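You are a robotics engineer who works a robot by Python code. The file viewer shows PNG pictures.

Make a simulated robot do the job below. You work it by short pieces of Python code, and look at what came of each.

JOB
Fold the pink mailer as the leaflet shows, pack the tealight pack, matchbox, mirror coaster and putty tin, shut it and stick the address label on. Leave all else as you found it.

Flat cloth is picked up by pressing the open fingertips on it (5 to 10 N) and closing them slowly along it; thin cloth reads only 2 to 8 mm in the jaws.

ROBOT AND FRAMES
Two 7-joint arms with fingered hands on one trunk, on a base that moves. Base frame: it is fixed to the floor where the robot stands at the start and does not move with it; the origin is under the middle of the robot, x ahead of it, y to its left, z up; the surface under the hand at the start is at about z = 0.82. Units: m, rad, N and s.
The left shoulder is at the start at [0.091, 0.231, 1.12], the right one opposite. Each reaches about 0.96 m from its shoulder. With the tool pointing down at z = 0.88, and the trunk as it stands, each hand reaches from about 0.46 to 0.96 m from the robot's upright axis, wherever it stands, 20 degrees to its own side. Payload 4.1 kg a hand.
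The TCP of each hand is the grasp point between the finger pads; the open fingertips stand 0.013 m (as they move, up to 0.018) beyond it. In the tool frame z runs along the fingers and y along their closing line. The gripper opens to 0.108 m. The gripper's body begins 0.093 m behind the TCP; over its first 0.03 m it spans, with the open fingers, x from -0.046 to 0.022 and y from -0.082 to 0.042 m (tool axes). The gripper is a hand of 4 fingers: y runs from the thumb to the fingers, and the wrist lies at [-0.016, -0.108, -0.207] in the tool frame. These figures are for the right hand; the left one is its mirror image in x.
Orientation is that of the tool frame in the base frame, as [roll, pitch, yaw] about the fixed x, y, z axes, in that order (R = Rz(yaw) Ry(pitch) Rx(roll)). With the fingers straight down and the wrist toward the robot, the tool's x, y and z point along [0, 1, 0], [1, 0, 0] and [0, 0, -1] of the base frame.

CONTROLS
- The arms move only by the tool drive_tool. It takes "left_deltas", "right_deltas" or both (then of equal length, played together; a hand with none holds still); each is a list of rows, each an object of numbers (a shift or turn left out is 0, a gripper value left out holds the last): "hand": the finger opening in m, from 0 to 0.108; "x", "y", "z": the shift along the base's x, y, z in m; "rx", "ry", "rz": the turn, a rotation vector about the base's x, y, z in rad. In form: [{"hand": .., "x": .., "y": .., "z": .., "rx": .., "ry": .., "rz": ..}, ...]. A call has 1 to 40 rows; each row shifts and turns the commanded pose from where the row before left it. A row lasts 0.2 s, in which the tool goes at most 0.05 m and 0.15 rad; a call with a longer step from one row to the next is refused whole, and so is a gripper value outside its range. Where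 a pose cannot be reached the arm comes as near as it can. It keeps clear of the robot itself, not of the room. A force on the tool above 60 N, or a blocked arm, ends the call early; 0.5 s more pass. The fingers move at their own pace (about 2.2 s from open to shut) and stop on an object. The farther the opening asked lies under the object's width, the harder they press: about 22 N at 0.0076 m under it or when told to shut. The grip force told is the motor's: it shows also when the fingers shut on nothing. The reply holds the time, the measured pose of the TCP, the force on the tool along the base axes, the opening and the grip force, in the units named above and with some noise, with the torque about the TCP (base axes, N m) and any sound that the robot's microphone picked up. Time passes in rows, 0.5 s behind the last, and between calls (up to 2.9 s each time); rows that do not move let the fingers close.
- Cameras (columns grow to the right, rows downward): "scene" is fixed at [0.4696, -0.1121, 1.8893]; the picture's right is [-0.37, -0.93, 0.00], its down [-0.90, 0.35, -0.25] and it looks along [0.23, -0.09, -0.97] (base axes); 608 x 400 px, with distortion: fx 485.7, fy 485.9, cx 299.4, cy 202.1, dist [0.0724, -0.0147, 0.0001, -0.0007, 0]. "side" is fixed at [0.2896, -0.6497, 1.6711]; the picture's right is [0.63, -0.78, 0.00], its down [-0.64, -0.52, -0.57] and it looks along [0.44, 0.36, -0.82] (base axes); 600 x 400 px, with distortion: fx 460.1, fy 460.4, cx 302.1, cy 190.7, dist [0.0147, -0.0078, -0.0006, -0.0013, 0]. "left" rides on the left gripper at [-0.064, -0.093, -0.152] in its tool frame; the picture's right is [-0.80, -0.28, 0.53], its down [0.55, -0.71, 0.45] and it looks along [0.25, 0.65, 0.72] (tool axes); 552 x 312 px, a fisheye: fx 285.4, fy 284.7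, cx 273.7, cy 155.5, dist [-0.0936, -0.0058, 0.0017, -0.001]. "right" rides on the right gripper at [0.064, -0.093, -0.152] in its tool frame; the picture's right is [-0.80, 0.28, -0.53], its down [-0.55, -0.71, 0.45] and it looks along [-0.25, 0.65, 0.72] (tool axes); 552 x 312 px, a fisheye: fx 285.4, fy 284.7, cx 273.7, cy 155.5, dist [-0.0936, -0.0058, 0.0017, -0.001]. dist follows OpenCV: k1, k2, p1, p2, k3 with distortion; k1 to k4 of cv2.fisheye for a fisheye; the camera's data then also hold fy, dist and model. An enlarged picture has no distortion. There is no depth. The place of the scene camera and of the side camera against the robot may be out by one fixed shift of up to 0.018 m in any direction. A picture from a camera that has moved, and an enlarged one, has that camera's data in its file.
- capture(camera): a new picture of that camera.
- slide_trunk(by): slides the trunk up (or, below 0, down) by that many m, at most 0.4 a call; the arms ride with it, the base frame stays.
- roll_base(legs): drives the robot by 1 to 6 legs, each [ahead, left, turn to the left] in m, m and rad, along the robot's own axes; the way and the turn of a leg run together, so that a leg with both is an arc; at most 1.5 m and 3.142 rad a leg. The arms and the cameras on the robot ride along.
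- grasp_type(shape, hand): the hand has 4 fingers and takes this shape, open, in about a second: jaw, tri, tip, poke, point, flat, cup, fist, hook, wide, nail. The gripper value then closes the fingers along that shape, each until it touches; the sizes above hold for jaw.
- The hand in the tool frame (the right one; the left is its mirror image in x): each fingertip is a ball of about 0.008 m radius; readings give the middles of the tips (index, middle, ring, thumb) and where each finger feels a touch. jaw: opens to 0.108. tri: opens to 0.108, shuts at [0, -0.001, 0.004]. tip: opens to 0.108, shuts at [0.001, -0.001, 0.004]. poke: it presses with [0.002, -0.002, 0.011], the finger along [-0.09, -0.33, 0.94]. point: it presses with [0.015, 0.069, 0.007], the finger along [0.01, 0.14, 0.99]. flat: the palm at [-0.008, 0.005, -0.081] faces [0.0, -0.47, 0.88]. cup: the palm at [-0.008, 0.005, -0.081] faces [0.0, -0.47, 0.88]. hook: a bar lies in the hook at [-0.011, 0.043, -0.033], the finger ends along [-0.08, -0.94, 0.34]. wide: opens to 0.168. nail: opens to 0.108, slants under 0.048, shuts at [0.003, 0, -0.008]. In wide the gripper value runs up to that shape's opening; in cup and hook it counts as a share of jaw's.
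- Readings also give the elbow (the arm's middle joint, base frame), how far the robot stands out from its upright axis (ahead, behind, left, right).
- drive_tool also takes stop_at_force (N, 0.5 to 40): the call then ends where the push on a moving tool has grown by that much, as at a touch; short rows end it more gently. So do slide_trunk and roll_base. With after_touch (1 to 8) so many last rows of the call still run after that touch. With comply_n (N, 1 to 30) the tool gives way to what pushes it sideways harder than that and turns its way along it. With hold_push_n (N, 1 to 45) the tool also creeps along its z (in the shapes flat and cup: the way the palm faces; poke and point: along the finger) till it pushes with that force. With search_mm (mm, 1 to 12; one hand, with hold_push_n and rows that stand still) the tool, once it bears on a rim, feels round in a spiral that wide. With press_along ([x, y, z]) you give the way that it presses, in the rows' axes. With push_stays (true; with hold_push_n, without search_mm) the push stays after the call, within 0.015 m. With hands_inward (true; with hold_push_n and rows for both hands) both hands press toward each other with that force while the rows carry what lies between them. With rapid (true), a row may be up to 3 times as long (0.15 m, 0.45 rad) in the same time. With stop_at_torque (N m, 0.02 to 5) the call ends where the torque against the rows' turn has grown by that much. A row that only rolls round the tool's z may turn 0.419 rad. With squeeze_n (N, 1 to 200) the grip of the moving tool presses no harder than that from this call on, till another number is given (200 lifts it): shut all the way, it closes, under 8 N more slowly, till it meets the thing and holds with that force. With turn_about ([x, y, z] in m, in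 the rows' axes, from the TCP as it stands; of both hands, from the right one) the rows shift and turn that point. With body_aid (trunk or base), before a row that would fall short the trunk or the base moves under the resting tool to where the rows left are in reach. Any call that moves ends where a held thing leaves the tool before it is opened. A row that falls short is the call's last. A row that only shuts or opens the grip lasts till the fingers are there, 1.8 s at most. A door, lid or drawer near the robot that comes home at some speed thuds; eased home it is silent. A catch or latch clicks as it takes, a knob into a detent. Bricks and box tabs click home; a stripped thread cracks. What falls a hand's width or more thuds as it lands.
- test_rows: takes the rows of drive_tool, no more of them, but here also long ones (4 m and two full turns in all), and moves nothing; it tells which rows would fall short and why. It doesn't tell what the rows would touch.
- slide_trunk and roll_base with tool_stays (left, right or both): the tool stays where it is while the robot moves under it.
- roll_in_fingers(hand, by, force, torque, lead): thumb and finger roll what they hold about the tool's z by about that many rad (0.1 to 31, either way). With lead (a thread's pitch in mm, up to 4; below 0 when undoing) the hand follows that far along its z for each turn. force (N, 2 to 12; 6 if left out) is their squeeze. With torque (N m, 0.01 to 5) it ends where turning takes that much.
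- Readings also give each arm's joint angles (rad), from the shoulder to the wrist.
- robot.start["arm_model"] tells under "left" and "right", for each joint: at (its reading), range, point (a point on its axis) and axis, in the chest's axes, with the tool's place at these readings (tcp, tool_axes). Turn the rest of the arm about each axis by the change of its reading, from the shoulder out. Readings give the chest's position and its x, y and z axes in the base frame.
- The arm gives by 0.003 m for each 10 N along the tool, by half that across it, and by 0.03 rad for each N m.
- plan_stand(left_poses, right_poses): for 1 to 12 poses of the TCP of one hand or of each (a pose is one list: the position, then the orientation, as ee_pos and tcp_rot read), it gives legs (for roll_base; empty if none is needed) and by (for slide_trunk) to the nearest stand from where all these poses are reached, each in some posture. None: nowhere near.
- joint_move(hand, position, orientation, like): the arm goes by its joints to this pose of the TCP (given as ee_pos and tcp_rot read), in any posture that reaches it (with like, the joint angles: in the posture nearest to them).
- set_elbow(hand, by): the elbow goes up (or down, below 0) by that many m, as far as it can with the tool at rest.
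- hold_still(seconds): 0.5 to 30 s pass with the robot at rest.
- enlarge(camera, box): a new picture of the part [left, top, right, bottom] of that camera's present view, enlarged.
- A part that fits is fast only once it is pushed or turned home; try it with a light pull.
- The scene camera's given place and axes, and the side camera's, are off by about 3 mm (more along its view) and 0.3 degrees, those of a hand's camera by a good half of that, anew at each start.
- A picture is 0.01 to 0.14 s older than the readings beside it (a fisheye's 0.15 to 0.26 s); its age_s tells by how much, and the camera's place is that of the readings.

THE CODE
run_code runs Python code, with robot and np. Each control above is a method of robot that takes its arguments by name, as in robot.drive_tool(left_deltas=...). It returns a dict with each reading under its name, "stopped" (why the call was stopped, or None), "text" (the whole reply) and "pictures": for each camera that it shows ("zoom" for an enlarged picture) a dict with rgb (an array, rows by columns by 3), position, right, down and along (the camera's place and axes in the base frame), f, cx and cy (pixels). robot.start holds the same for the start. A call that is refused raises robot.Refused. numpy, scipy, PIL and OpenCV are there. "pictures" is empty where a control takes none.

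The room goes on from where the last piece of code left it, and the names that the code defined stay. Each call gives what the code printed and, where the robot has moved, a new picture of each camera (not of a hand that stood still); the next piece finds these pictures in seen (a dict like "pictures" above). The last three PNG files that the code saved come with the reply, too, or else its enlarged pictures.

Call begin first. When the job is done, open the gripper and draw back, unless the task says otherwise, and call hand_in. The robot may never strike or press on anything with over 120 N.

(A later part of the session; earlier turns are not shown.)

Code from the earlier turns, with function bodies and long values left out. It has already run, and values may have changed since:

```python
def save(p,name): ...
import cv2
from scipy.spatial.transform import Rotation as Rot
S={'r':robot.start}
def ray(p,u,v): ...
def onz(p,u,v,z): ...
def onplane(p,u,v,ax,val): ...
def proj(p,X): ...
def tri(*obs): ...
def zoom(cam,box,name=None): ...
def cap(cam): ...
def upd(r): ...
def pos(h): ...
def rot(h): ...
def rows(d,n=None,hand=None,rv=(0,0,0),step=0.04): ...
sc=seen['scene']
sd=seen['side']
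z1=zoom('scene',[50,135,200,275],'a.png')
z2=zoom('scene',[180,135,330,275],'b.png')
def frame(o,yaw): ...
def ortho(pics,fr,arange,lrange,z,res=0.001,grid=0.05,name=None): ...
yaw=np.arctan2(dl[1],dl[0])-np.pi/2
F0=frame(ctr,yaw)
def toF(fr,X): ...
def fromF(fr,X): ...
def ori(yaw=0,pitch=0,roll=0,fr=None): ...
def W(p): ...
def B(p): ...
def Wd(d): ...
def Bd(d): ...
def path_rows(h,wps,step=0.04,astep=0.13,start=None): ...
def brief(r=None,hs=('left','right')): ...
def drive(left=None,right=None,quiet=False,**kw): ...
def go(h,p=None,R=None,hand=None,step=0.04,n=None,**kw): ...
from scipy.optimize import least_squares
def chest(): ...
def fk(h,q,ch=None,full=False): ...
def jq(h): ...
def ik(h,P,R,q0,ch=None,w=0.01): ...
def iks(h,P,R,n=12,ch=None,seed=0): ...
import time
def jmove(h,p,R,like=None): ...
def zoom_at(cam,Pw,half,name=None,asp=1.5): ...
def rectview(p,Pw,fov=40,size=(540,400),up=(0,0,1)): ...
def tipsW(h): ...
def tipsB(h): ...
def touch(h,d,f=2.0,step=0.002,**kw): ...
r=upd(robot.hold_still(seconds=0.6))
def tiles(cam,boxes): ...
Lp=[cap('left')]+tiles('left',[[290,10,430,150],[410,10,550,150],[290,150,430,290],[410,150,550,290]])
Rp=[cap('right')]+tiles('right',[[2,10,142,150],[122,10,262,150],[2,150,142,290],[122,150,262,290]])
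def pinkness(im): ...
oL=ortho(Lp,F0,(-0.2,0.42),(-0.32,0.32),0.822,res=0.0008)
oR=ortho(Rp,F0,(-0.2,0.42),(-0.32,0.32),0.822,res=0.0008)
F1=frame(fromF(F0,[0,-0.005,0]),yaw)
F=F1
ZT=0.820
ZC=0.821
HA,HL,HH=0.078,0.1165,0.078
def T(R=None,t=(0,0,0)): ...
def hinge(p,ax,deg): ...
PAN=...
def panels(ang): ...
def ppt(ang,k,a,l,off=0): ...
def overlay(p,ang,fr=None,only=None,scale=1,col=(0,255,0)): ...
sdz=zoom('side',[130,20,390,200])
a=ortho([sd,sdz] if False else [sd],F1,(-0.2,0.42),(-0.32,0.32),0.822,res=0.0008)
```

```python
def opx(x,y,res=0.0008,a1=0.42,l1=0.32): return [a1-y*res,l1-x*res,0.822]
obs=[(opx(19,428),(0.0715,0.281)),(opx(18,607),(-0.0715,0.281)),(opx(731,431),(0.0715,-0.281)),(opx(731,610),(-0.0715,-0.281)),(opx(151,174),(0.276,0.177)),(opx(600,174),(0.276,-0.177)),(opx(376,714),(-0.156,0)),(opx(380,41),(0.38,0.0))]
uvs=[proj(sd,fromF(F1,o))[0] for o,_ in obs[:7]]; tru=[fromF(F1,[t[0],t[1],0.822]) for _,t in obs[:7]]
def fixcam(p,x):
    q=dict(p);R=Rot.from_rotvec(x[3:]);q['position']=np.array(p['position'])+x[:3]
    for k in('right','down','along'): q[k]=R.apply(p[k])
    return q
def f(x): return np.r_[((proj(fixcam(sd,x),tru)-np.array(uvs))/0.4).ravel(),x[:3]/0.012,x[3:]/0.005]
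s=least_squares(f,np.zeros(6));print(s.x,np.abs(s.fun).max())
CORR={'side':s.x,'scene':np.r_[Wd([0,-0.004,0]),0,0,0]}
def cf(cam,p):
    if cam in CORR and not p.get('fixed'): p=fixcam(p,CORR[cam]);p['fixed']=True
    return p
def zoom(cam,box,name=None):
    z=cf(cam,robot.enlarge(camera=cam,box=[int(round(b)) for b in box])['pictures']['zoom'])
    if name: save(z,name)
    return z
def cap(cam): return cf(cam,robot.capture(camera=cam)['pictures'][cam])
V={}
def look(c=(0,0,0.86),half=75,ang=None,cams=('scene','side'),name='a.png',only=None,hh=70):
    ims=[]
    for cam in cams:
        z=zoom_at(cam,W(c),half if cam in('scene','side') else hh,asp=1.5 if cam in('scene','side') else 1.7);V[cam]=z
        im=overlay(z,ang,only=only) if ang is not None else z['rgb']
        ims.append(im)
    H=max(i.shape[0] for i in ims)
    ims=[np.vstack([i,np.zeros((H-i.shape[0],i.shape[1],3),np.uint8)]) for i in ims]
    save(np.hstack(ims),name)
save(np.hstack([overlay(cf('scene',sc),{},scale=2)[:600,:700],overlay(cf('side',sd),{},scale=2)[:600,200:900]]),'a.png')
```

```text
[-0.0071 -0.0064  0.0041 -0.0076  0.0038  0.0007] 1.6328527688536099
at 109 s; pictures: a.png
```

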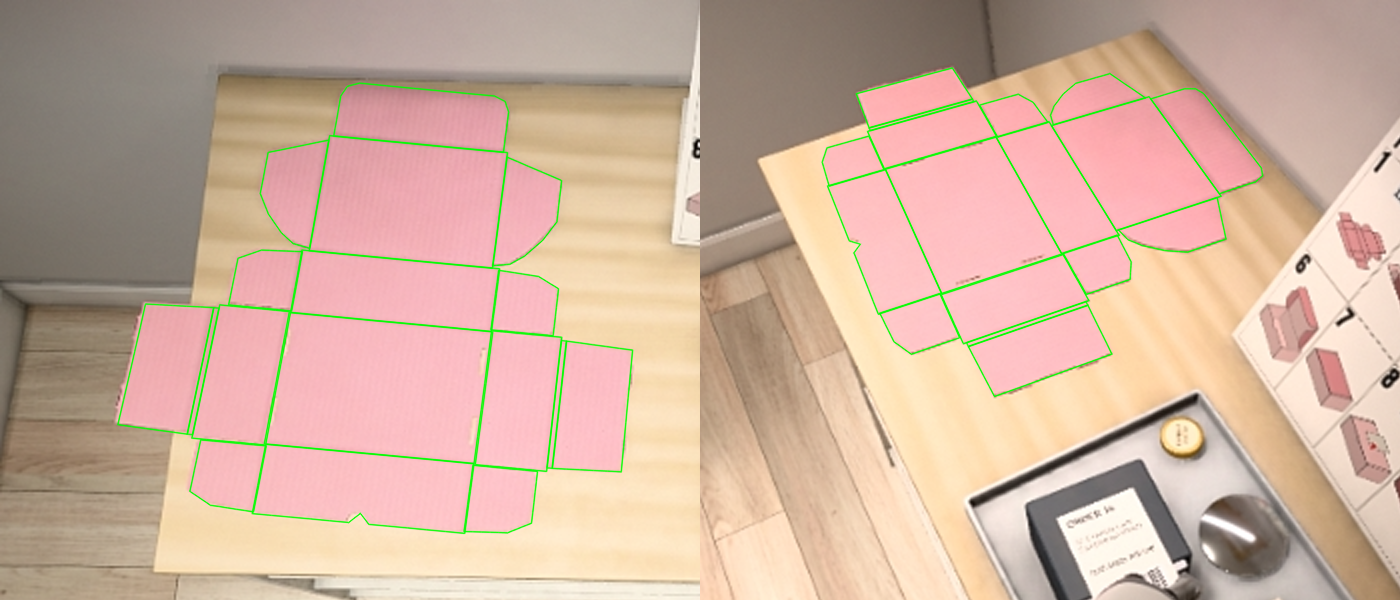

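```python
def chk(h,wps,q0=None,verbose=True):
    q=jq(h) if q0 is None else q0;res=[]
    for p,R in wps:
        q,e,m=ik(h,W(p),R,q,w=0.05);res.append((q,e,m))
        if verbose: print(h,np.array(p),'q',q.round(2),'err %.3f margin %.2f'%(e,m),'elbow',B(fk(h,q,full=True)[2][3]).round(2))
    return res
chk('left',[([0.02,0.05,0.835],ori(y)) for y in(0,-30,-60,-90,-120)])
chk('right',[([-0.13,-0.05,0.83],ori(0,3)),([-0.03,-0.05,0.88],ori(0,3))])
chk('right',[([0.02,-0.05,0.835],ori(y)) for y in(0,30,60,90,120,150)])
chk('right',[([0.3,-0.05,0.835],ori(y)) for y in(0,30,60,90)]);
```

```text
left [0.02  0.05  0.835] q [ 1.58  0.9  -1.62  1.66 -2.07  1.   -1.83] err 0.000 margin 0.79 elbow [-0.23  0.34  1.17]
left [0.02  0.05  0.835] q [ 1.52  0.98 -1.62  1.58 -1.74  0.66 -2.63] err 0.002 margin 0.37 elbow [-0.25  0.37  1.16]
left [0.02  0.05  0.835] q [ 1.7   0.96 -1.94  1.63 -1.57  0.35 -3.  ] err 0.508 margin 0.00 elbow [-0.25  0.35  1.21]
left [0.02  0.05  0.835] q [ 1.99  0.54 -2.53  1.24 -2.75 -0.84 -1.81] err 0.001 margin 0.04 elbow [-0.21  0.19  1.27]
left [0.02  0.05  0.835] q [ 1.9   0.42 -2.52  0.97 -2.86 -1.26 -2.1 ] err 0.001 margin 0.00 elbow [-0.19  0.15  1.23]
right [-0.13 -0.05  0.83] q [ 1.87  0.5  -1.79  1.97 -2.13  1.26 -1.07] err 0.001 margin 0.54 elbow [-0.19 -0.32  1.24]
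right [-0.03 -0.05  0.88] q [ 1.84  0.6  -1.7   1.7  -2.02  1.16 -1.46] err 0.000 margin 0.81 elbow [-0.19 -0.36  1.24]
right [ 0.02  -0.05   0.835] q [ 1.72  0.55 -1.7   1.47 -2.    1.07 -1.63] err 0.000 margin 0.86 elbow [-0.18 -0.35  1.19]
right [ 0.02  -0.05   0.835] q [ 1.64  0.66 -1.66  1.47 -1.86  0.74 -2.28] err 0.001 margin 0.73 elbow [-0.18 -0.4   1.17]
right [ 0.02  -0.05   0.835] q [ 1.55  0.7  -1.62  1.43 -1.57  0.6  -3.  ] err 0.232 margin 0.00 elbow [-0.18 -0.43  1.15]
right [ 0.02  -0.05   0.835] q [ 2.03  0.3  -2.48  1.17 -2.65 -0.73 -1.63] err 0.001 margin 0.09 elbow [-0.2  -0.24  1.26]
right [ 0.02  -0.05   0.835] q [ 1.92  0.21 -2.45  0.85 -2.8  -1.19 -1.9 ] err 0.001 margin 0.06 elbow [-0.19 -0.22  1.21]
right [ 0.02  -0.05   0.835] q [ 1.77  0.   -2.55  0.35 -2.86 -1.7  -2.2 ] err 0.010 margin 0.00 elbow [-0.2  -0.17  1.13]
right [ 0.3   -0.05   0.835] q [ 1.47  0.08 -0.22  0.13 -2.86  0.74 -2.78] err 0.517 margin 0.00 elbow [-0.18 -0.22  1.08]
right [ 0.3   -0.05   0.835] q [ 1.5   0.24 -1.5   0.35 -1.57  0.57 -3.  ] err 0.737 margin 0.00 elbow [-0.17 -0.27  1.08]
right [ 0.3   -0.05   0.835] q [ 1.58  0.37 -1.8   0.67 -1.57  0.33 -3.  ] err 1.322 margin 0.00 elbow [-0.17 -0.31  1.11]
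right [ 0.3   -0.05   0.835] q [ 1.63  0.08 -2.48  0.12 -2.86 -0.9  -1.47] err 1.123 margin 0.00 elbow [-0.18 -0.21  1.08]
at 109 s; pictures: none, as the robot has not moved
```

```python
for y in (0,30,60,90,120):
    for q,e,m in iks('right',W([0.0,-0.12,0.85]),ori(y),n=16)[:3]:
        print(y,q.round(2),'m %.2f'%m,'elbow',B(fk('right',q,full=True)[2][3]).round(2))
print(B(chest()[0]))
```

```text
0 [ 1.7   0.74 -1.67  1.67 -2.05  1.1  -1.63] m 0.82 elbow [-0.19 -0.42  1.2 ]
0 [ 1.33  0.75 -1.41  2.    0.76 -1.42  1.65] m 0.51 elbow [-0.2  -0.47  1.08]
0 [ 1.08  0.62 -1.09  1.97  0.62 -1.64  1.42] m 0.37 elbow [-0.22 -0.45  0.98]
30 [ 1.62  0.85 -1.64  1.64 -1.88  0.75 -2.31] m 0.70 elbow [-0.21 -0.47  1.18]
30 [ 0.94  0.63 -0.87  1.97  0.74 -1.42  0.78] m 0.54 elbow [-0.24 -0.47  0.94]
30 [ 1.25  0.84 -1.31  2.    0.84 -1.1   1.07] m 0.52 elbow [-0.22 -0.5   1.06]
60 [ 1.19  0.84 -1.15  1.89  1.24 -0.95  0.29] m 0.62 elbow [-0.23 -0.51  1.05]
60 [ 1.87  0.8  -2.27  1.63 -0.32  0.2   2.24] m 0.29 elbow [-0.21 -0.44  1.25]
60 [ 0.94  0.6  -0.59  1.49 -1.94  1.31  2.87] m 0.13 elbow [-0.24 -0.47  0.95]
90 [ 1.41  0.8  -1.51  1.29 -0.91  0.9   2.08] m 0.92 elbow [-0.2  -0.48  1.11]
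90 [ 1.2   0.76 -1.03  1.67  1.7  -1.11 -0.51] m 0.84 elbow [-0.21 -0.48  1.04]
90 [ 2.   -0.33  2.4   1.25 -1.24 -1.61 -2.08] m 0.07 elbow [-0.26 -0.07  1.17]
120 [ 1.42  0.65 -1.5   1.02 -0.79  1.3   1.52] m 0.71 elbow [-0.18 -0.42  1.09]
120 [ 1.3   0.64 -1.06  1.39  1.99 -1.39 -1.14] m 0.62 elbow [-0.19 -0.43  1.06]
120 [ 1.89 -0.28  2.33  0.96 -1.38 -1.81 -2.33] m 0.12 elbow [-0.23 -0.1   1.15]
[-0.6441 -0.0877  1.0955]
at 109 s; pictures: none, as the robot has not moved
```

```python
r=upd(robot.roll_base(legs=[[0.01,0.07,0.0]]));print(B(chest()[0]),r['robot x, y, heading'])
QB=np.array([1.25,0.84,-1.2,1.9,1.2,-1.0,0.3])
def famB(h,p,R):
    q,e,m=ik(h,W(p),R,QB,w=0.05);print('  famB',h,q.round(2),round(e,3),round(m,2));return q
p=[0.0,0.2,1.02];jmove('left',p,ori(-75),famB('left',p,ori(-75)))
p=[-0.1,-0.2,1.0];jmove('right',p,ori(10),famB('right',p,ori(10)))
```

```text
[-0.6357 -0.0182  1.0952] [0.254, 0.2821, -0.452]
  famB left [ 1.33  1.14 -0.9   1.74  1.96 -1.26 -0.43] 0.0 0.74
   left B [0.0008 0.1993 1.0187] F [-0.1  0.4  0. ] w 0.1044 gf 0.0 jaw
   q [ 1.304  1.143 -0.862  1.758  1.943 -1.272 -0.417]
  famB right [ 1.48  1.38 -1.28  2.5   1.12 -1.28  1.41] 0.002 0.02
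   right B [-0.1008 -0.1995  0.9997] F [-0.  -0.4  0. ] w 0.0 gf 0.1 poke
   q [ 1.459  1.374 -1.234  2.503  1.127 -1.307  1.41 ]
at 120 s; pictures: scene, right, left, side
```

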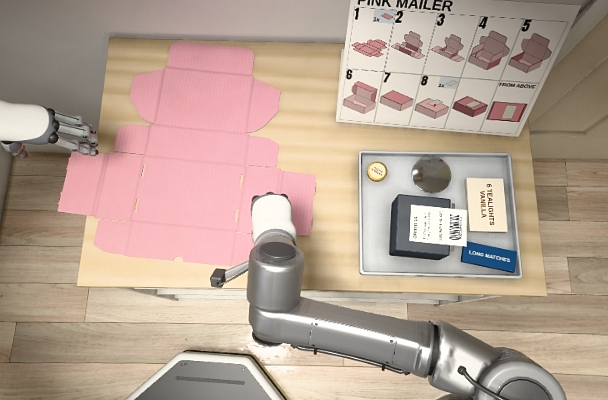

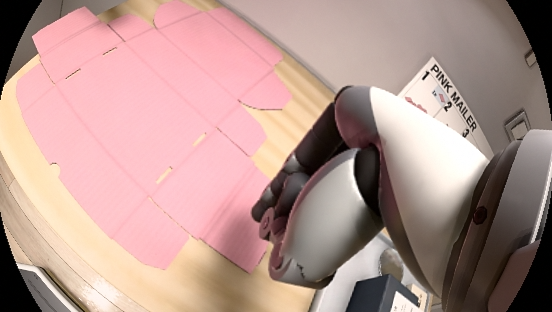

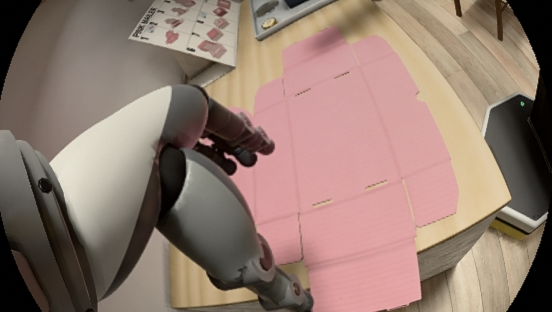

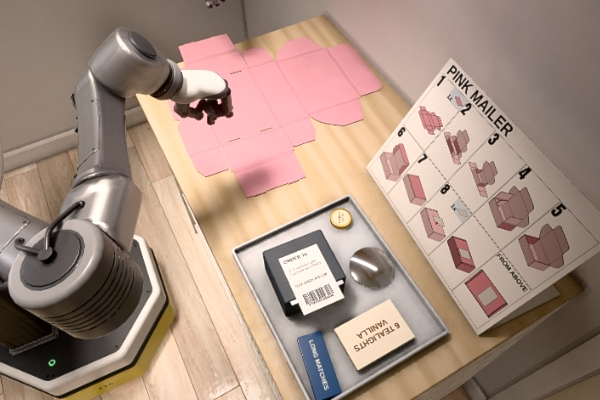

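```python
r=upd(robot.slide_trunk(by=0.1,tool_stays='both'));print(jq('left'),jq('right'))
go('left',[0.02,0.062,0.9],ori(-90),hand=0.07)
go('left',[0.02,0.062,0.845],ori(-90),hand=0.07)
touch('left',[0,0,-0.02],2.0,step=0.001)
r=drive(left=[{'x':0.}]*8,hold_push_n=8,push_stays=True);print(tipsB('left'))
r=upd(robot.grasp_type(shape='nail',hand='right'))
go('right',[-0.145,-0.06,0.88],ori(0,4),hand=0.04)
go('right',[-0.145,-0.06,0.84],ori(0,4),hand=0.04,n=4)
print(tipsB('right'),jq('right'))
```

```text
[ 1.155  1.119 -0.92   1.806  1.833 -1.134 -0.459] [ 1.239  1.3   -1.347  2.503  0.785 -1.265  1.489]
  > left joints allow a turn about the tool's z of: [2.443, -3.316]
   left B [0.0208 0.063  0.902 ] F [-0.1 -0.5 -0.1] w 0.0688 gf 0.1 jaw
  > left joints allow a turn about the tool's z of: [2.269, -2.443]
   left B [0.0206 0.0613 0.8458] F [-0.   0.3 -0.3] w 0.0708 gf 0.1 jaw
STOPPED: stopped in row 11 (left hand): the force on the tool changed by as much as was asked; the commanded pose now lies on the row's line, as far along as the tool got
  > left_touch: [-, [0.0139, 0.0422, 0.0123], -, -]
  > left joints allow a turn about the tool's z of: [2.269, -2.443]
  > stopped in row 11 (left hand): the force on the tool changed by as much as was asked; the commanded pose now lies on the row's line, as far along as the tool got
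   left B [0.0192 0.063  0.836 ] F [1.  0.4 0.8] w 0.0706 gf 0.1 jaw
  > left_mean force: [-0.6, 0.65, 7.4]
  > left_still pressing with: 8
  > left_touch: [-, [0.0118, 0.0424, 0.013], -, [0.0013, -0.0486, 0.0115]]
  > right_mean force: [-0.04, 0.15, 0.32]
  > left joints allow a turn about the tool's z of: [2.269, -2.443]
   left B [0.0191 0.0627 0.8355] F [-1.7  0.9  8.5] w 0.0707 gf 0.0 jaw
[[0.0098 0.0204 0.8315]
 [0.0291 0.0207 0.8317]
 [0.0469 0.0201 0.8363]
 [0.0238 0.1067 0.8318]]
  > left_still pressing with: 8
  > left_touch: [-, [0.0117, 0.0435, 0.0132], -, -]
  > right joints allow a turn about the tool's z of: [0.873, -1.92]
   right B [-0.1428 -0.061   0.8803] F [0.3 0.6 0.6] w 0.0439 gf 0.6 nail
  > left_still pressing with: 8
  > left_touch: [[-0.013, 0.0415, 0.0131], [0.0132, 0.0405, 0.0127], -, [0.0016, -0.045, 0.0137]]
  > right joints allow a turn about the tool's z of: [0.873, -4.712]
   right B [-0.1451 -0.0595  0.8381] F [0.  0.  0.8] w 0.0399 gf 0.0 nail
[[-0.1181 -0.0583  0.8483]
 [-0.1521 -0.0685  0.8872]
 [-0.1576 -0.0866  0.8981]
 [-0.1736 -0.0609  0.8451]] [ 1.047  0.689 -1.632  2.318  0.271 -1.686  1.936]
at 134 s; pictures: scene, right, left, side
```

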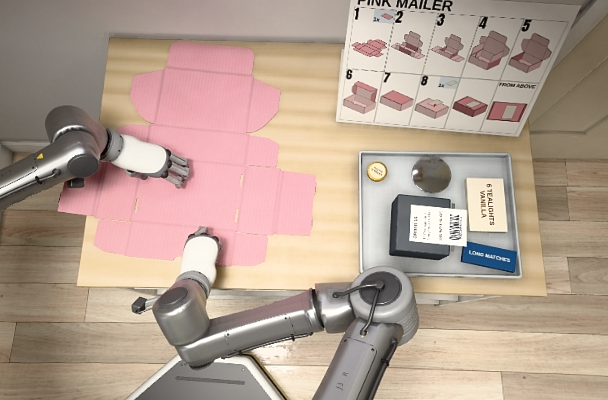

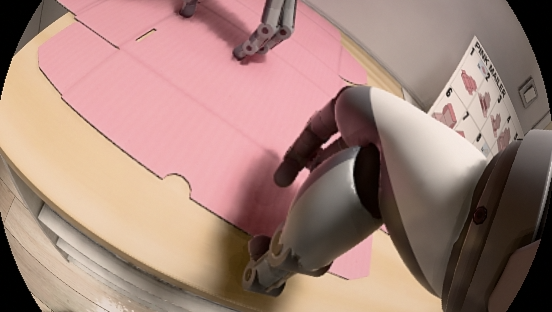

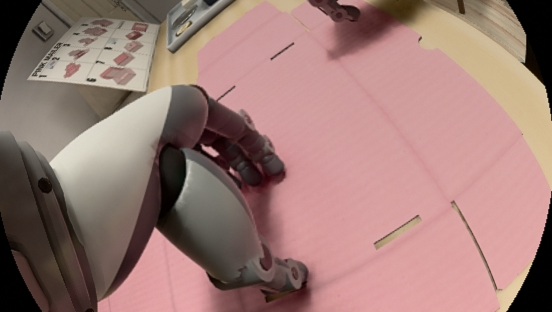

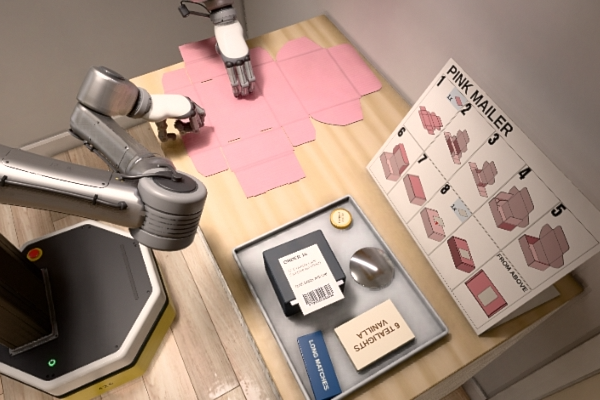

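```python
def brief(r=None,hs=('left','right')):
    r=r or S['r']
    if r.get('stopped'): print('STOPPED:',r['stopped'][:110])
    for ln in r['text'].split('\n'):
        k=ln.split(':')[0]
        if any(s in k for s in ['time_s','_ee_pos','_tcp_rot','_contact_force','_wrist_torque','_grip_width','_finger_force','_shape','_fingertips','_joint angles','_elbow','trunk travel','robot x, y','stands out','chest ','joints allow','stopped in row','_touch','_mean force','still pressing']): continue
        print('  >',ln)
    for h in hs:
        tch=r.get(h+'_touch') if (h+'_touch') in r['text'] else None
        mf=Bd(r[h+'_mean force']).round(1) if (h+'_mean force') in r['text'] else ''
        tl=[l for l in r['text'].split('\n') if l.startswith(h+'_touch')]
        print('  ',h,'B',B(r[h+'_ee_pos']),'F',Bd(r[h+'_contact_force']).round(1),mf,'w',r[h+'_grip_width'],'gf',r[h+'_finger_force'],r[h+'_shape'],'elb',B(r[h+'_elbow']).round(2),tl[0].split(':')[1] if tl else '')
touch('right',[0,0,-0.025],1.5,step=0.001);print(tipsB('right')[[0,3]])
r=drive(right=[{'x':0.}]*3+rows(Wd([0.02,0,0]),n=10),hold_push_n=2.5);print(tipsB('right')[[0,3]]);brief(r,['left'])
look((-0.156,-0.06,0.825),half=35,cams=('side','right'),hh=45)
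```

```text
STOPPED: stopped in row 19 (right hand): the force on the tool changed by as much as was asked; the commanded pose now 
   right B [-0.1454 -0.06    0.8213] F [-0.5  0.1  1.1]  w 0.0399 gf 0.0 nail elb [-0.23 -0.41  1.06]  [-, -, -, [0.0044, -0.0255, 0.0013]]
[[-0.1184 -0.0588  0.8315]
 [-0.1739 -0.0615  0.8283]]
   right B [-0.1272 -0.059   0.8227] F [-5.1 -1.9  1.7]  w 0.0427 gf 0.1 nail elb [-0.23 -0.41  1.06]  [-, -, -, [-0.0045, -0.0269, -0.0015]]
[[-0.1002 -0.0579  0.8317]
 [-0.159  -0.0612  0.8297]]
   left B [0.0201 0.0614 0.8349] F [0.4 1.1 9. ]  w 0.0676 gf 0.5 jaw elb [-0.23  0.38  1.09]  [-, [0.0106, 0.04, 0.0128], -, [0.001, -0.0465, 0.0122]]
at 141 s; pictures: scene, right, side, a.png
```

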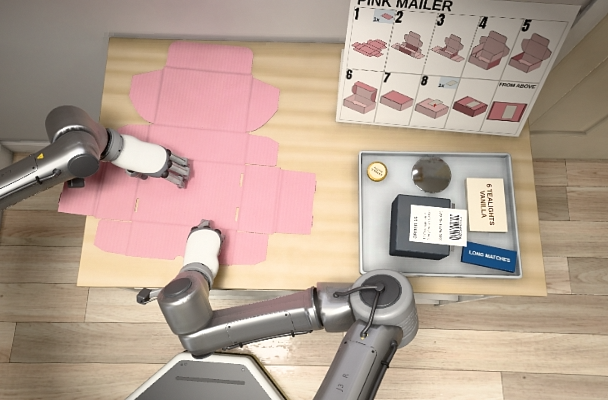

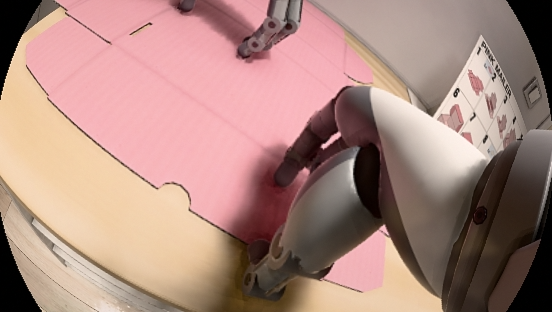

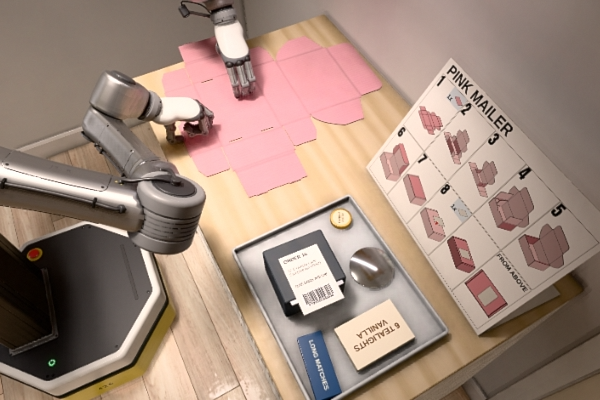

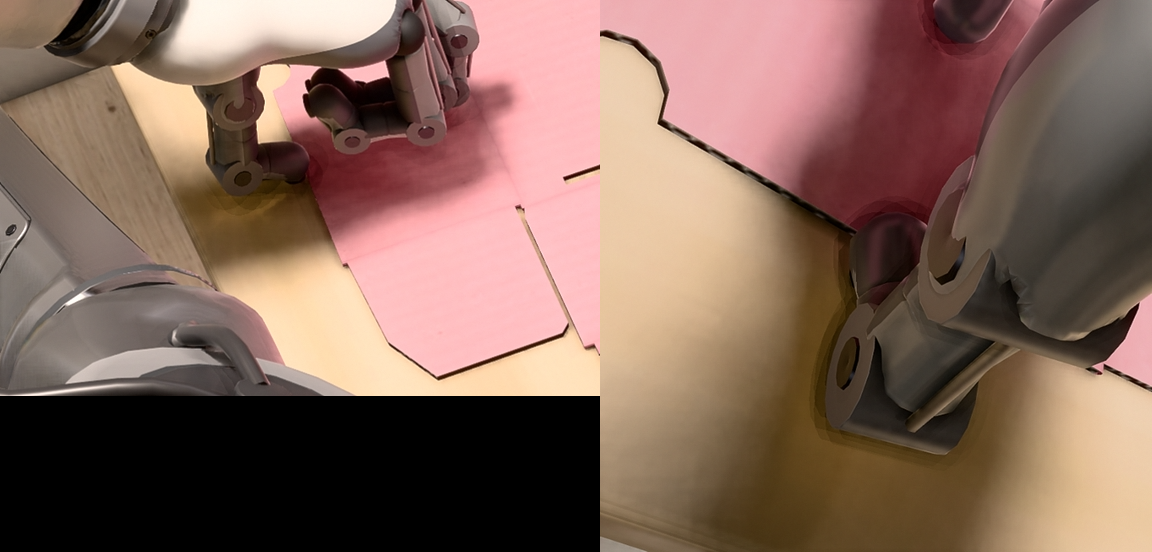

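```python
r=drive(right=rows(Wd([-0.001,0,0.004]),n=4)+rows(Wd([0.001,0,0.008]),n=4));print(tipsB('right')[[0,3]])
look((-0.156,-0.06,0.825),half=35,cams=('side','right'),hh=45)
```

```text
right B [-0.1241 -0.0587  0.8355] F [ 0.3 -0.3  0.3]  w 0.0393 gf 0.1 nail elb [-0.23 -0.41  1.06] 
[[-0.0966 -0.0578  0.8452]
 [-0.1527 -0.06    0.8422]]
at 143 s; pictures: scene, right, side, a.png
```

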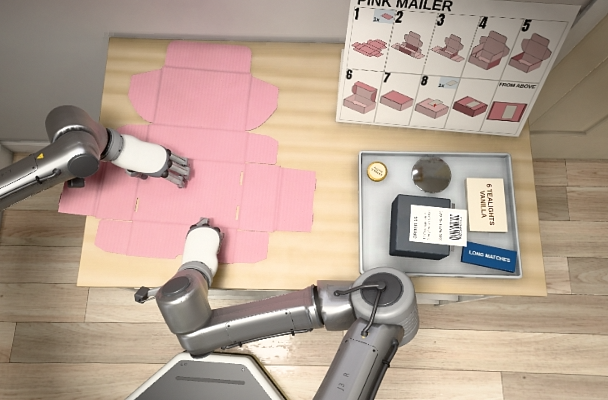

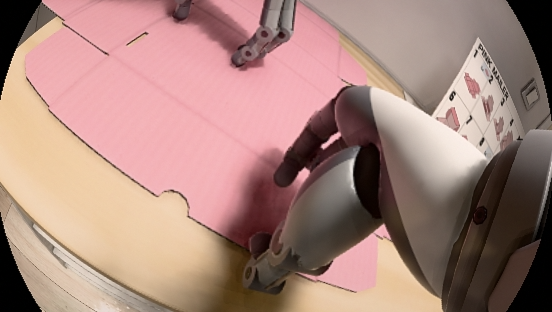

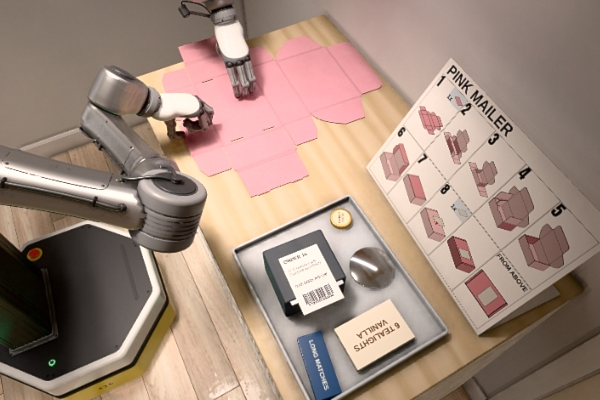

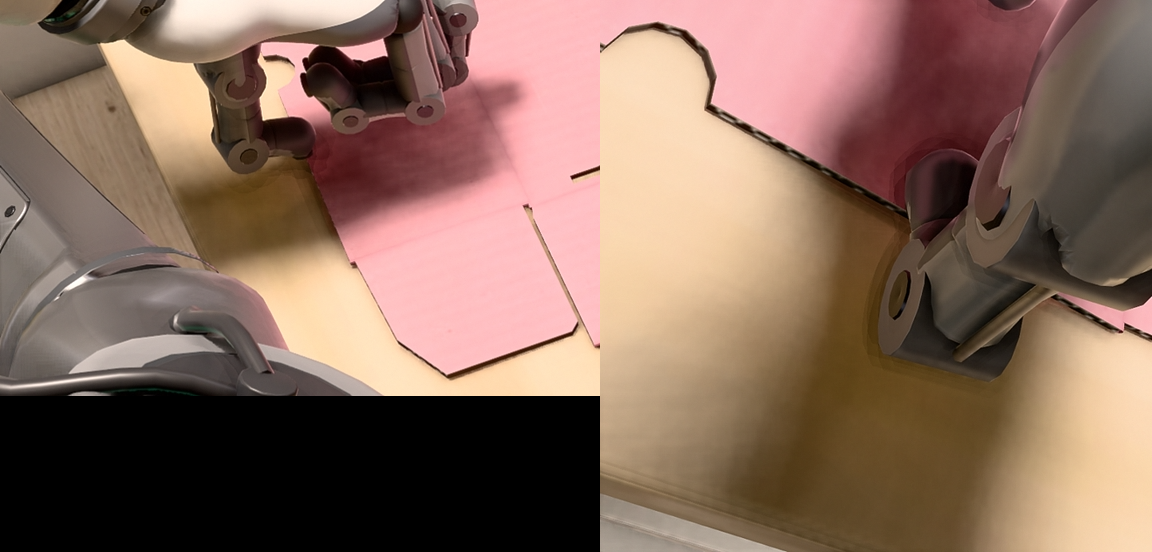

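```python
go('right',[-0.13,-0.06,0.86],ori(0,0),hand=0.04)
go('right',[-0.09,0.06,0.86],ori(0,0),hand=0.04)
c_=pos('right')+rot('right').apply([0,0,-0.01])
z=rectview(zoom_at('left',c_,45,asp=1.4),c_,fov=26,size=(900,600));im=z['rgb'].copy()
for t in tipsW('right'):
    u,v=proj(z,t)[0];cv2.circle(im,(int(u),int(v)),3,(0,255,0),1)
save((255*(im/255.)**0.6).astype(np.uint8),'a.png')
```

```text
   right B [-0.1321 -0.0586  0.8599] F [-0.6 -0.3 -0.6]  w 0.0393 gf 0.0 nail elb [-0.22 -0.41  1.09] 
   right B [-0.0886  0.0588  0.8566] F [0.1 0.  0. ]  w 0.0393 gf 0.1 nail elb [-0.19 -0.3   1.08]
at 146 s; pictures: scene, right, side, a.png
```

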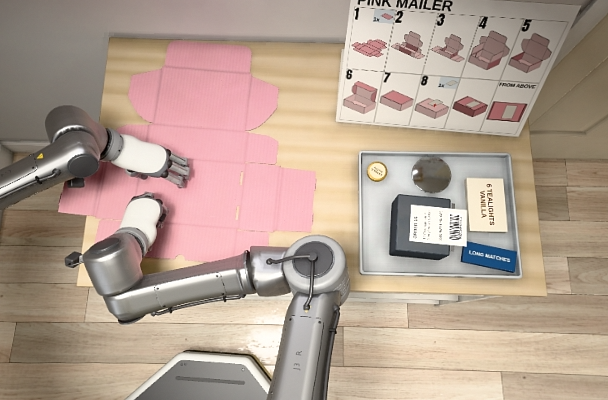

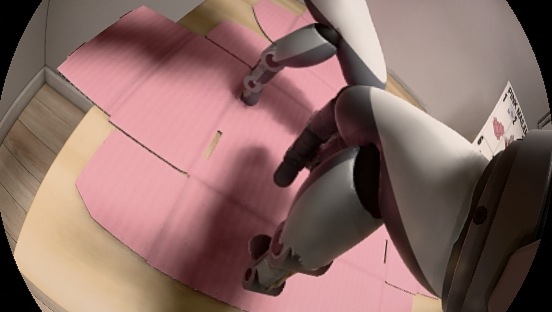

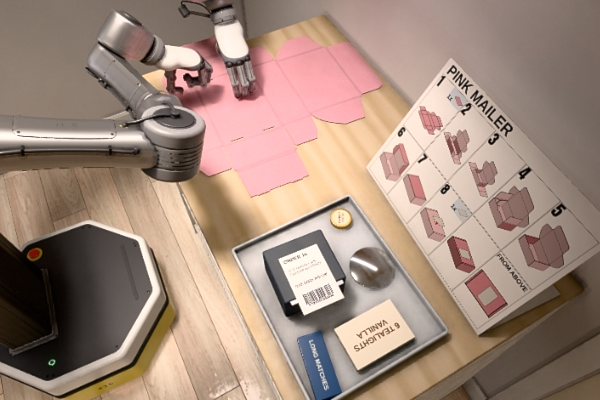

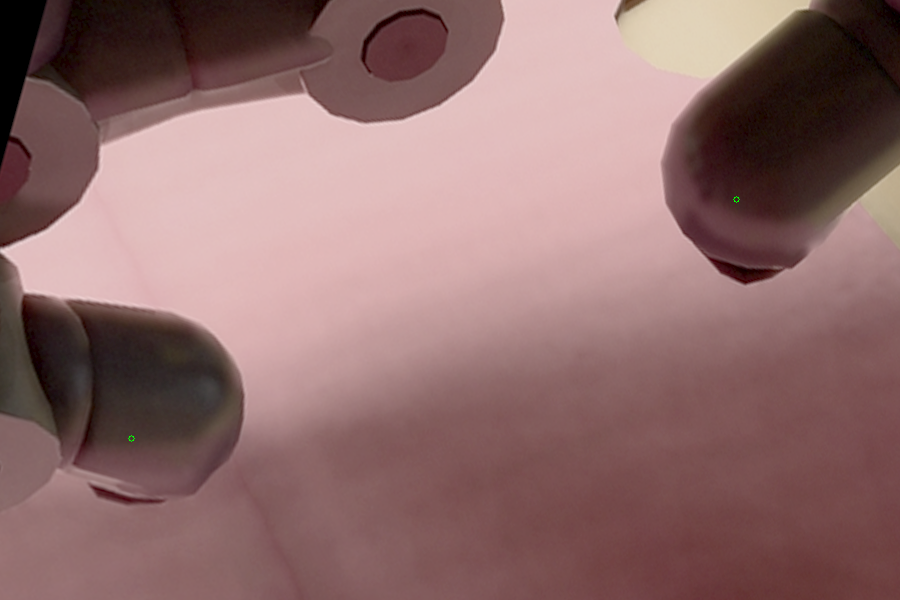

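```python
go('right',[-0.09,-0.1,0.90]);go('right',[-0.05,-0.3,1.0],ori(20))
from scipy.optimize import minimize
def classes(p):
    im=cv2.GaussianBlur(p['rgb'],(3,3),0).astype(np.float32)+1
    r,g,b=im[...,0],im[...,1],im[...,2]
    rg=(r-g)/r; bg=(b-g)/r
    pink=(rg>0.13)&(bg>-0.045)&(r>50)
    wood=(bg<-0.07)&(r>70)
    return pink,wood
def rmask(p,ang,fr,sub=1):
    m=np.zeros(p['rgb'].shape[:2],np.uint8)
    for k,P in panels(ang)[0].items():
        uv=proj(p,fromF(fr,P));cv2.fillPoly(m,[np.round(uv*16).astype(np.int32)],255,cv2.LINE_AA,4)
    return m
def fmove(fr,da,dl,dy): return frame(fromF(fr,[da,dl,0]),np.arctan2(fr[1][1,0],fr[1][0,0])+np.radians(dy))
def fyaw(fr): return np.degrees(np.arctan2(fr[1][1,0],fr[1][0,0]))
def autofit(pics,ang,free=(),pose=True,fr=None,wother=0.0):
    fr=fr or F;ws=[]
    for p in pics:
        pk,wd=classes(p);w=np.where(pk,-1.,np.where(wd,1.,wother)).astype(np.float32);ws.append(cv2.GaussianBlur(w,(5,5),0))
    def unpack(x):
        a=dict(ang);o=3 if pose else 0
        for i,k in enumerate(free): a[k]=ang.get(k,0)+x[o+i]*3
        return (fmove(fr,x[0]*0.002,x[1]*0.002,x[2]*0.7) if pose else fr),a
    def cost(x):
        f_,a=unpack(x);return sum(float((rmask(p,a,f_)*w).sum())/255 for p,w in zip(pics,ws))
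    x=np.zeros((3 if pose else 0)+len(free));c0=cost(x)
    for st in (4,2,1,0.5,0.25):
        for it in range(12):
            imp=False
            for i in range(len(x)):
                for sg in(1,-1):
                    while True:
                        y=x.copy();y[i]+=sg*st;c1=cost(y)
                        if c1<c0-0.5: x,c0,imp=y,c1,True
                        else: break
            if not imp: break
    f_,a=unpack(x)
    print('fit: shift',toF(fr,f_[0])[:2],'dyaw %.1f'%(fyaw(f_)-fyaw(fr)),{k:round(a[k],1) for k in free})
    return f_,a
FT=frame(fromF(F0,[-0.226,0.203,0]),np.radians(-22.75))
look((0.1,0,0.82),half=130)
t=time.time();F,_=autofit([V['scene'],V['side']],{});print(time.time()-t,toF(FT,F[0]),fyaw(F)-fyaw(FT))
a=overlay(V['scene'],{});b=overlay(V['side'],{})
for im,p in((a,V['scene']),(b,V['side'])):
    uv=proj(p,fromF(FT,[[0.6,0,ZT],[0,0,ZT],[0,-0.6,ZT]]));cv2.polylines(im,[uv.astype(np.int32)],False,(0,0,255),1)
save(np.hstack([a[:395],b[:395]]),'a.png')
```

```text
right B [-0.0883 -0.1004  0.902 ] F [-0.2  0.4 -0.9]  w 0.0393 gf 0.1 nail elb [-0.23 -0.46  1.12] 
   right B [-0.0529 -0.3012  0.9983] F [0.7 0.1 0.8]  w 0.0393 gf 0.0 nail elb [-0.39 -0.6   1.26] 
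fit: shift [0.005 0.001] dyaw 0.9 {}
0.6211662292480469 [ 0.215  -0.2236  0.    ] -3.3916658323948496
at 150 s; pictures: scene, right, side, a.png
```

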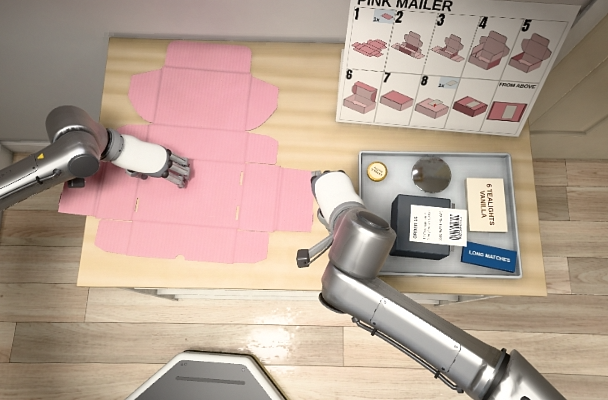

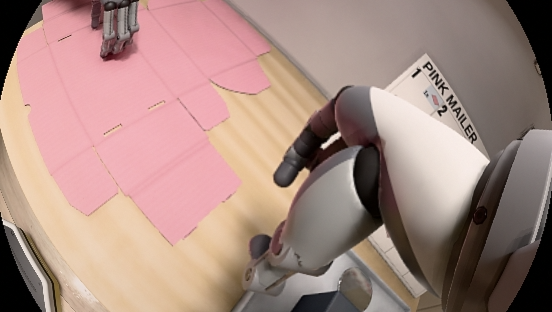

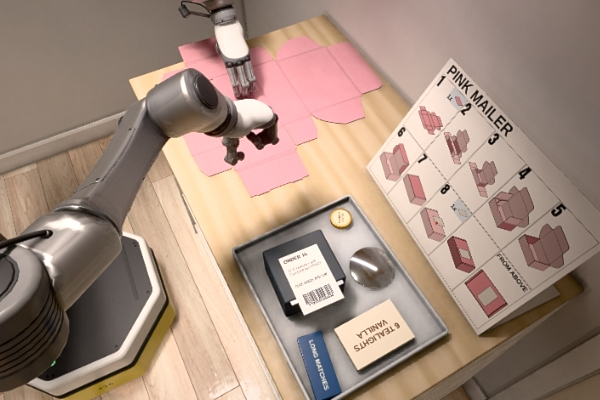

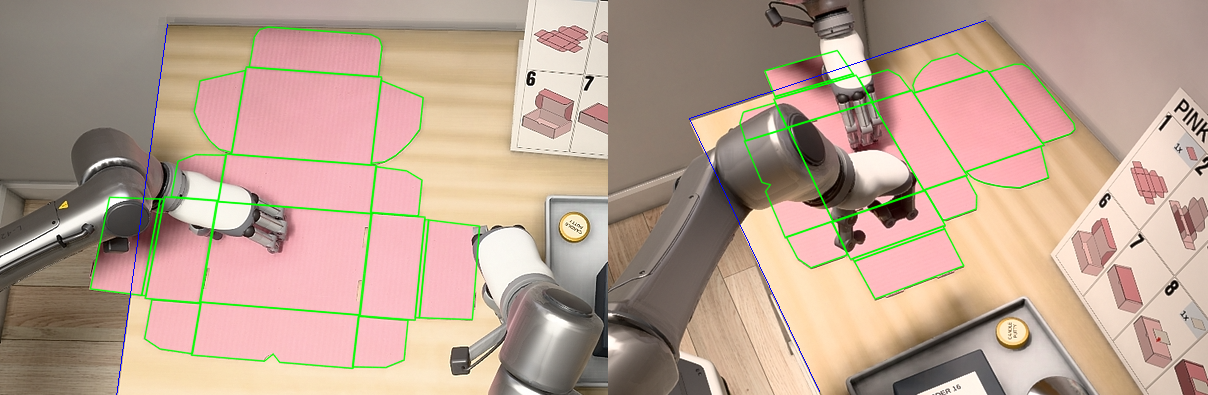

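```python
drive(left=rows([0,0,0.05],n=4))
def base_to(pT,head=None,**kw):
    x,y,th=S['r']['robot x, y, heading'];tw=fromF(FT,[pT[0],pT[1],0])
    d=tw[:2]-[x,y];c,s=np.cos(th),np.sin(th)
    legs=[[float(c*d[0]+s*d[1]),float(-s*d[0]+c*d[1]),0.0]]
    if head is not None: legs.append([0,0,float(np.radians(fyaw(FT)+head)-th)])
    r=upd(robot.roll_base(legs=legs,**kw));brief(r);x,y,th=r['robot x, y, heading'];print('base in table frame',toF(FT,[x,y,0]),np.degrees(th)-fyaw(FT))
base_to((-0.60,-0.14),0)
go('left',[0.035,0.03,0.88],ori(-90),hand=0.09)
go('left',[0.035,0.03,0.843],ori(-90),hand=0.09)
touch('left',[0,0,-0.02],2.0,step=0.001)
r=drive(left=[{'x':0.}]*6,hold_push_n=6,push_stays=True)
Fg=frame(fromF(FT,[0.055,-0.125,0]),np.radians(fyaw(FT)))
def carry_target(h,Ffrom,Fto):
    p=fromF(Fto,toF(Ffrom,pos(h)));R=Rot.from_matrix(Fto[1]@Ffrom[1].T)*rot(h);return p,R
p,R=carry_target('left',F,Fg)
r=drive(left=path_rows('left',[(p,R,None,24)]),hold_push_n=6,push_stays=True)
F=Fg
look((0.1,0,0.82),half=130);F,_=autofit([V['scene'],V['side']],{});print(toF(FT,F[0]),fyaw(F)-fyaw(FT))
look((0.1,0,0.82),half=130,ang={})
```

```text
left B [0.0151 0.062  0.8828] F [-0.6 -0.1  0.2]  w 0.0689 gf 0.0 jaw elb [-0.23  0.4   1.11] 
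   left B [-0.1571  0.1442  0.8827] F [-0.6 -0.6 -0.3]  w 0.0689 gf 0.1 jaw elb [-0.42  0.46  1.11] 
   right B [-0.214  -0.2225  0.9997] F [-0.5  0.4 -0.7]  w 0.0393 gf 0.0 nail elb [-0.54 -0.53  1.26] 
base in table frame [-0.5955 -0.1421  0.    ] 0.060871312819397616
  > left hand out of reach, approached as far as the arm can: row 4 (row 4: the arm is stretched; short by 0.012 m and 0.0 rad)
   left B [-0.0346  0.0721  0.8802] F [ 0.  -0.5  0.3]  w 0.0912 gf 0.0 jaw elb [-0.36  0.23  1.15] 
  > left hand out of reach, approached as far as the arm can: row 1 (row 1: the arm is stretched; short by 0.03 m and 0.0 rad)
   left B [-0.0342  0.0722  0.8803] F [-0.5  0.6 -0.1]  w 0.0912 gf 0.1 jaw elb [-0.36  0.23  1.15] 
   left B [-0.0379  0.0729  0.8609] F [ 0.2 -0.1 -0.5]  w 0.0912 gf 0.0 jaw elb [-0.36  0.24  1.13] 
  > left hand out of reach, approached as far as the arm can: row 4 (row 4: the arm is stretched; short by 0.0 m and 0.0 rad)
   left B [-0.0388  0.074   0.8519] F [ 0.2 -0.2  0.2] [ 0.2  0.1 -0.2] w 0.0912 gf 0.0 jaw elb [-0.36  0.23  1.13] 
  > left hand out of reach, approached as far as the arm can: row 2 (row 2: joint 4 at its end (1 is at the shoulder); short by 0.004 m and 0.0 rad)
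   left B [-0.0503  0.0777  0.8502] F [1.3 0.1 0.1]  w 0.0912 gf 0.1 jaw elb [-0.37  0.28  1.1 ] 
fit: shift [ 0.16   -0.0985] dyaw -3.3 {}
[ 0.215  -0.2235  0.    ] -3.325000000000003
at 162 s; pictures: scene, right, left, side, a.png
```

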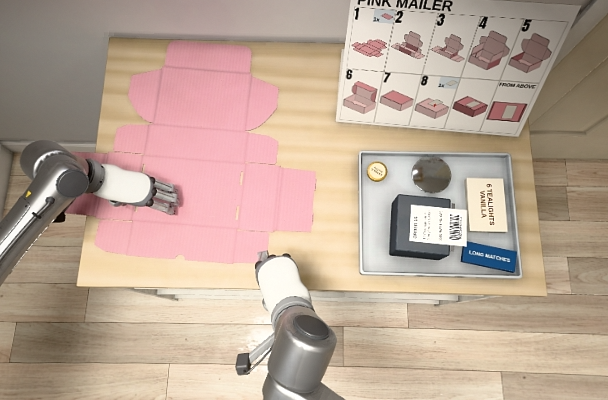

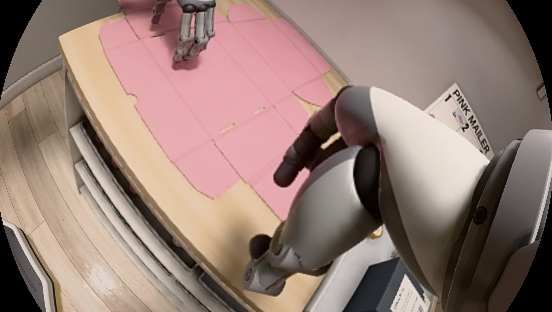

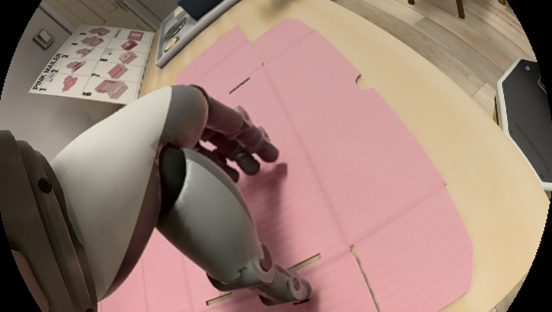

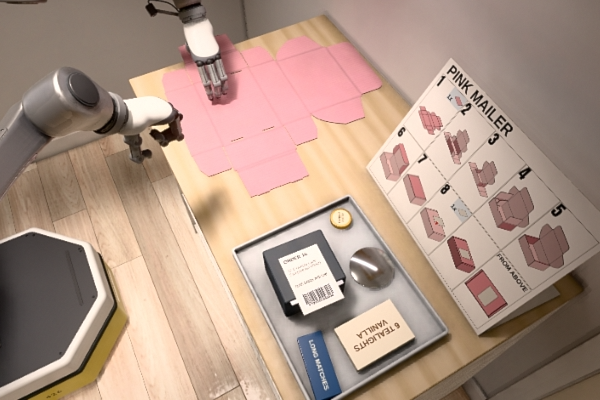

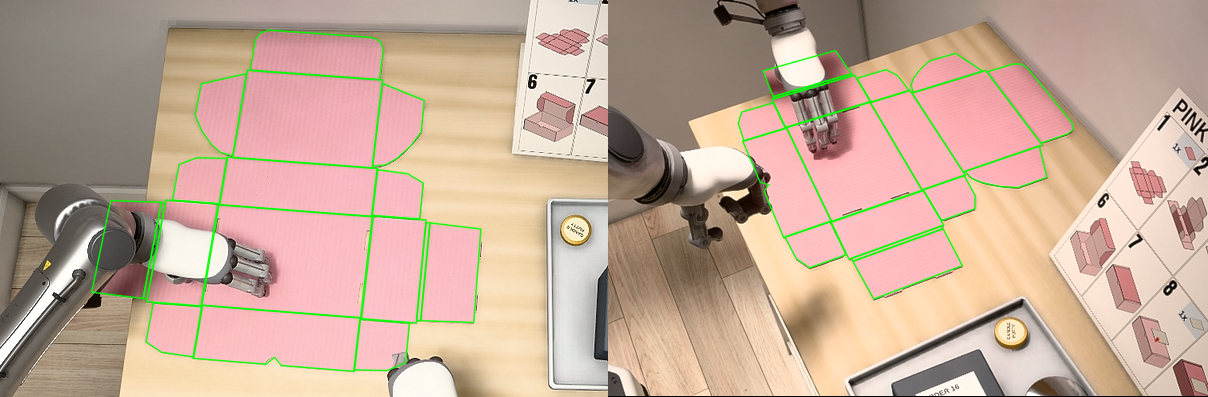

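```python
class Short(Exception): pass
def drive(left=None,right=None,quiet=False,soft=False,**kw):
    if left and right:
        n=max(len(left),len(right)); left=left+[{'x':0.}]*(n-len(left)); right=right+[{'x':0.}]*(n-len(right))
    n=len(left or right)
    for i in range(0,n,40):
        a={}
        if left: a['left_deltas']=left[i:i+40]
        if right: a['right_deltas']=right[i:i+40]
        r=upd(robot.drive_tool(**a,**kw))
        short=('out of reach' in r['text']) or ('fell short' in r['text'])
        if r['stopped'] or short: break
    if not quiet or r['stopped'] or short: brief(r,[h for h,x in (('left',left),('right',right)) if x])
    if short and not soft: raise Short('row fell short')
    if r['stopped'] and not soft and 'stop_at_force' not in kw: raise Short(r['stopped'])
    return r
drive(left=rows([0,0,0.03],n=2))
base_to((-0.50,-0.14))
go('left',[0.035,0.03,0.88],ori(-90),hand=0.09)
go('left',[0.035,0.03,0.843],ori(-90),hand=0.09)
touch('left',[0,0,-0.02],2.0,step=0.001)
r=drive(left=[{'x':0.}]*6,hold_push_n=6,push_stays=True)
p,R=carry_target('left',F,Fg)
r=drive(left=path_rows('left',[(p,R,None,24)]),hold_push_n=6,push_stays=True)
F=Fg
look((0.1,0,0.82),half=130);F,_=autofit([V['scene'],V['side']],{});print(toF(FT,F[0]),fyaw(F)-fyaw(FT))
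look((0.1,0,0.82),half=130,ang={})
```

```text
left B [-0.0559  0.0795  0.8794] F [-0.5  0.3  0.1]  w 0.0912 gf 0.0 jaw elb [-0.37  0.3   1.1 ] 
   left B [0.0396 0.0855 0.8801] F [-0.4 -0.3  0. ]  w 0.0912 gf 0.1 jaw elb [-0.28  0.31  1.1 ] 
   right B [-0.1196 -0.2173  0.9983] F [ 0.6 -1.  -0.5]  w 0.0393 gf 0.1 nail elb [-0.44 -0.53  1.26] 
base in table frame [-0.4994 -0.1396  0.    ] 0.0035755333063178796
   left B [0.0371 0.0305 0.8813] F [0.2 1.8 0. ]  w 0.0912 gf 0.1 jaw elb [-0.27  0.26  1.11] 
   left B [0.0351 0.0248 0.8431] F [ 0.7 -0.3  0. ]  w 0.0912 gf 0.0 jaw elb [-0.28  0.24  1.1 ] 
STOPPED: stopped in row 7 (left hand): the force on the tool changed by as much as was asked; the commanded pose now li
   left B [0.0343 0.0284 0.8353] F [ 0.7 -0.5  0.8]  w 0.0912 gf 0.1 jaw elb [-0.27  0.24  1.1 ] 
   left B [0.0359 0.0291 0.8348] F [-1.3  0.1  6.5] [-1.2  0.6  5.2] w 0.0905 gf 0.2 jaw elb [-0.28  0.24  1.1 ]  [-, [0.0121, 0.0539, 0.0121], -, [0.0033, -0.059, 0.011]]
   left B [-0.1344  0.1203  0.8337] F [ 1.7 -0.7  5.1]  w 0.0905 gf 0.0 jaw elb [-0.39  0.46  0.98]  [-, [0.0083, 0.0537, 0.0133], -, -]
fit: shift [ 0.1515 -0.0915] dyaw -1.1 {}
[ 0.2065 -0.2165  0.    ] -1.0500000000000007
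at 176 s; pictures: scene, right, left, side, a.png
```

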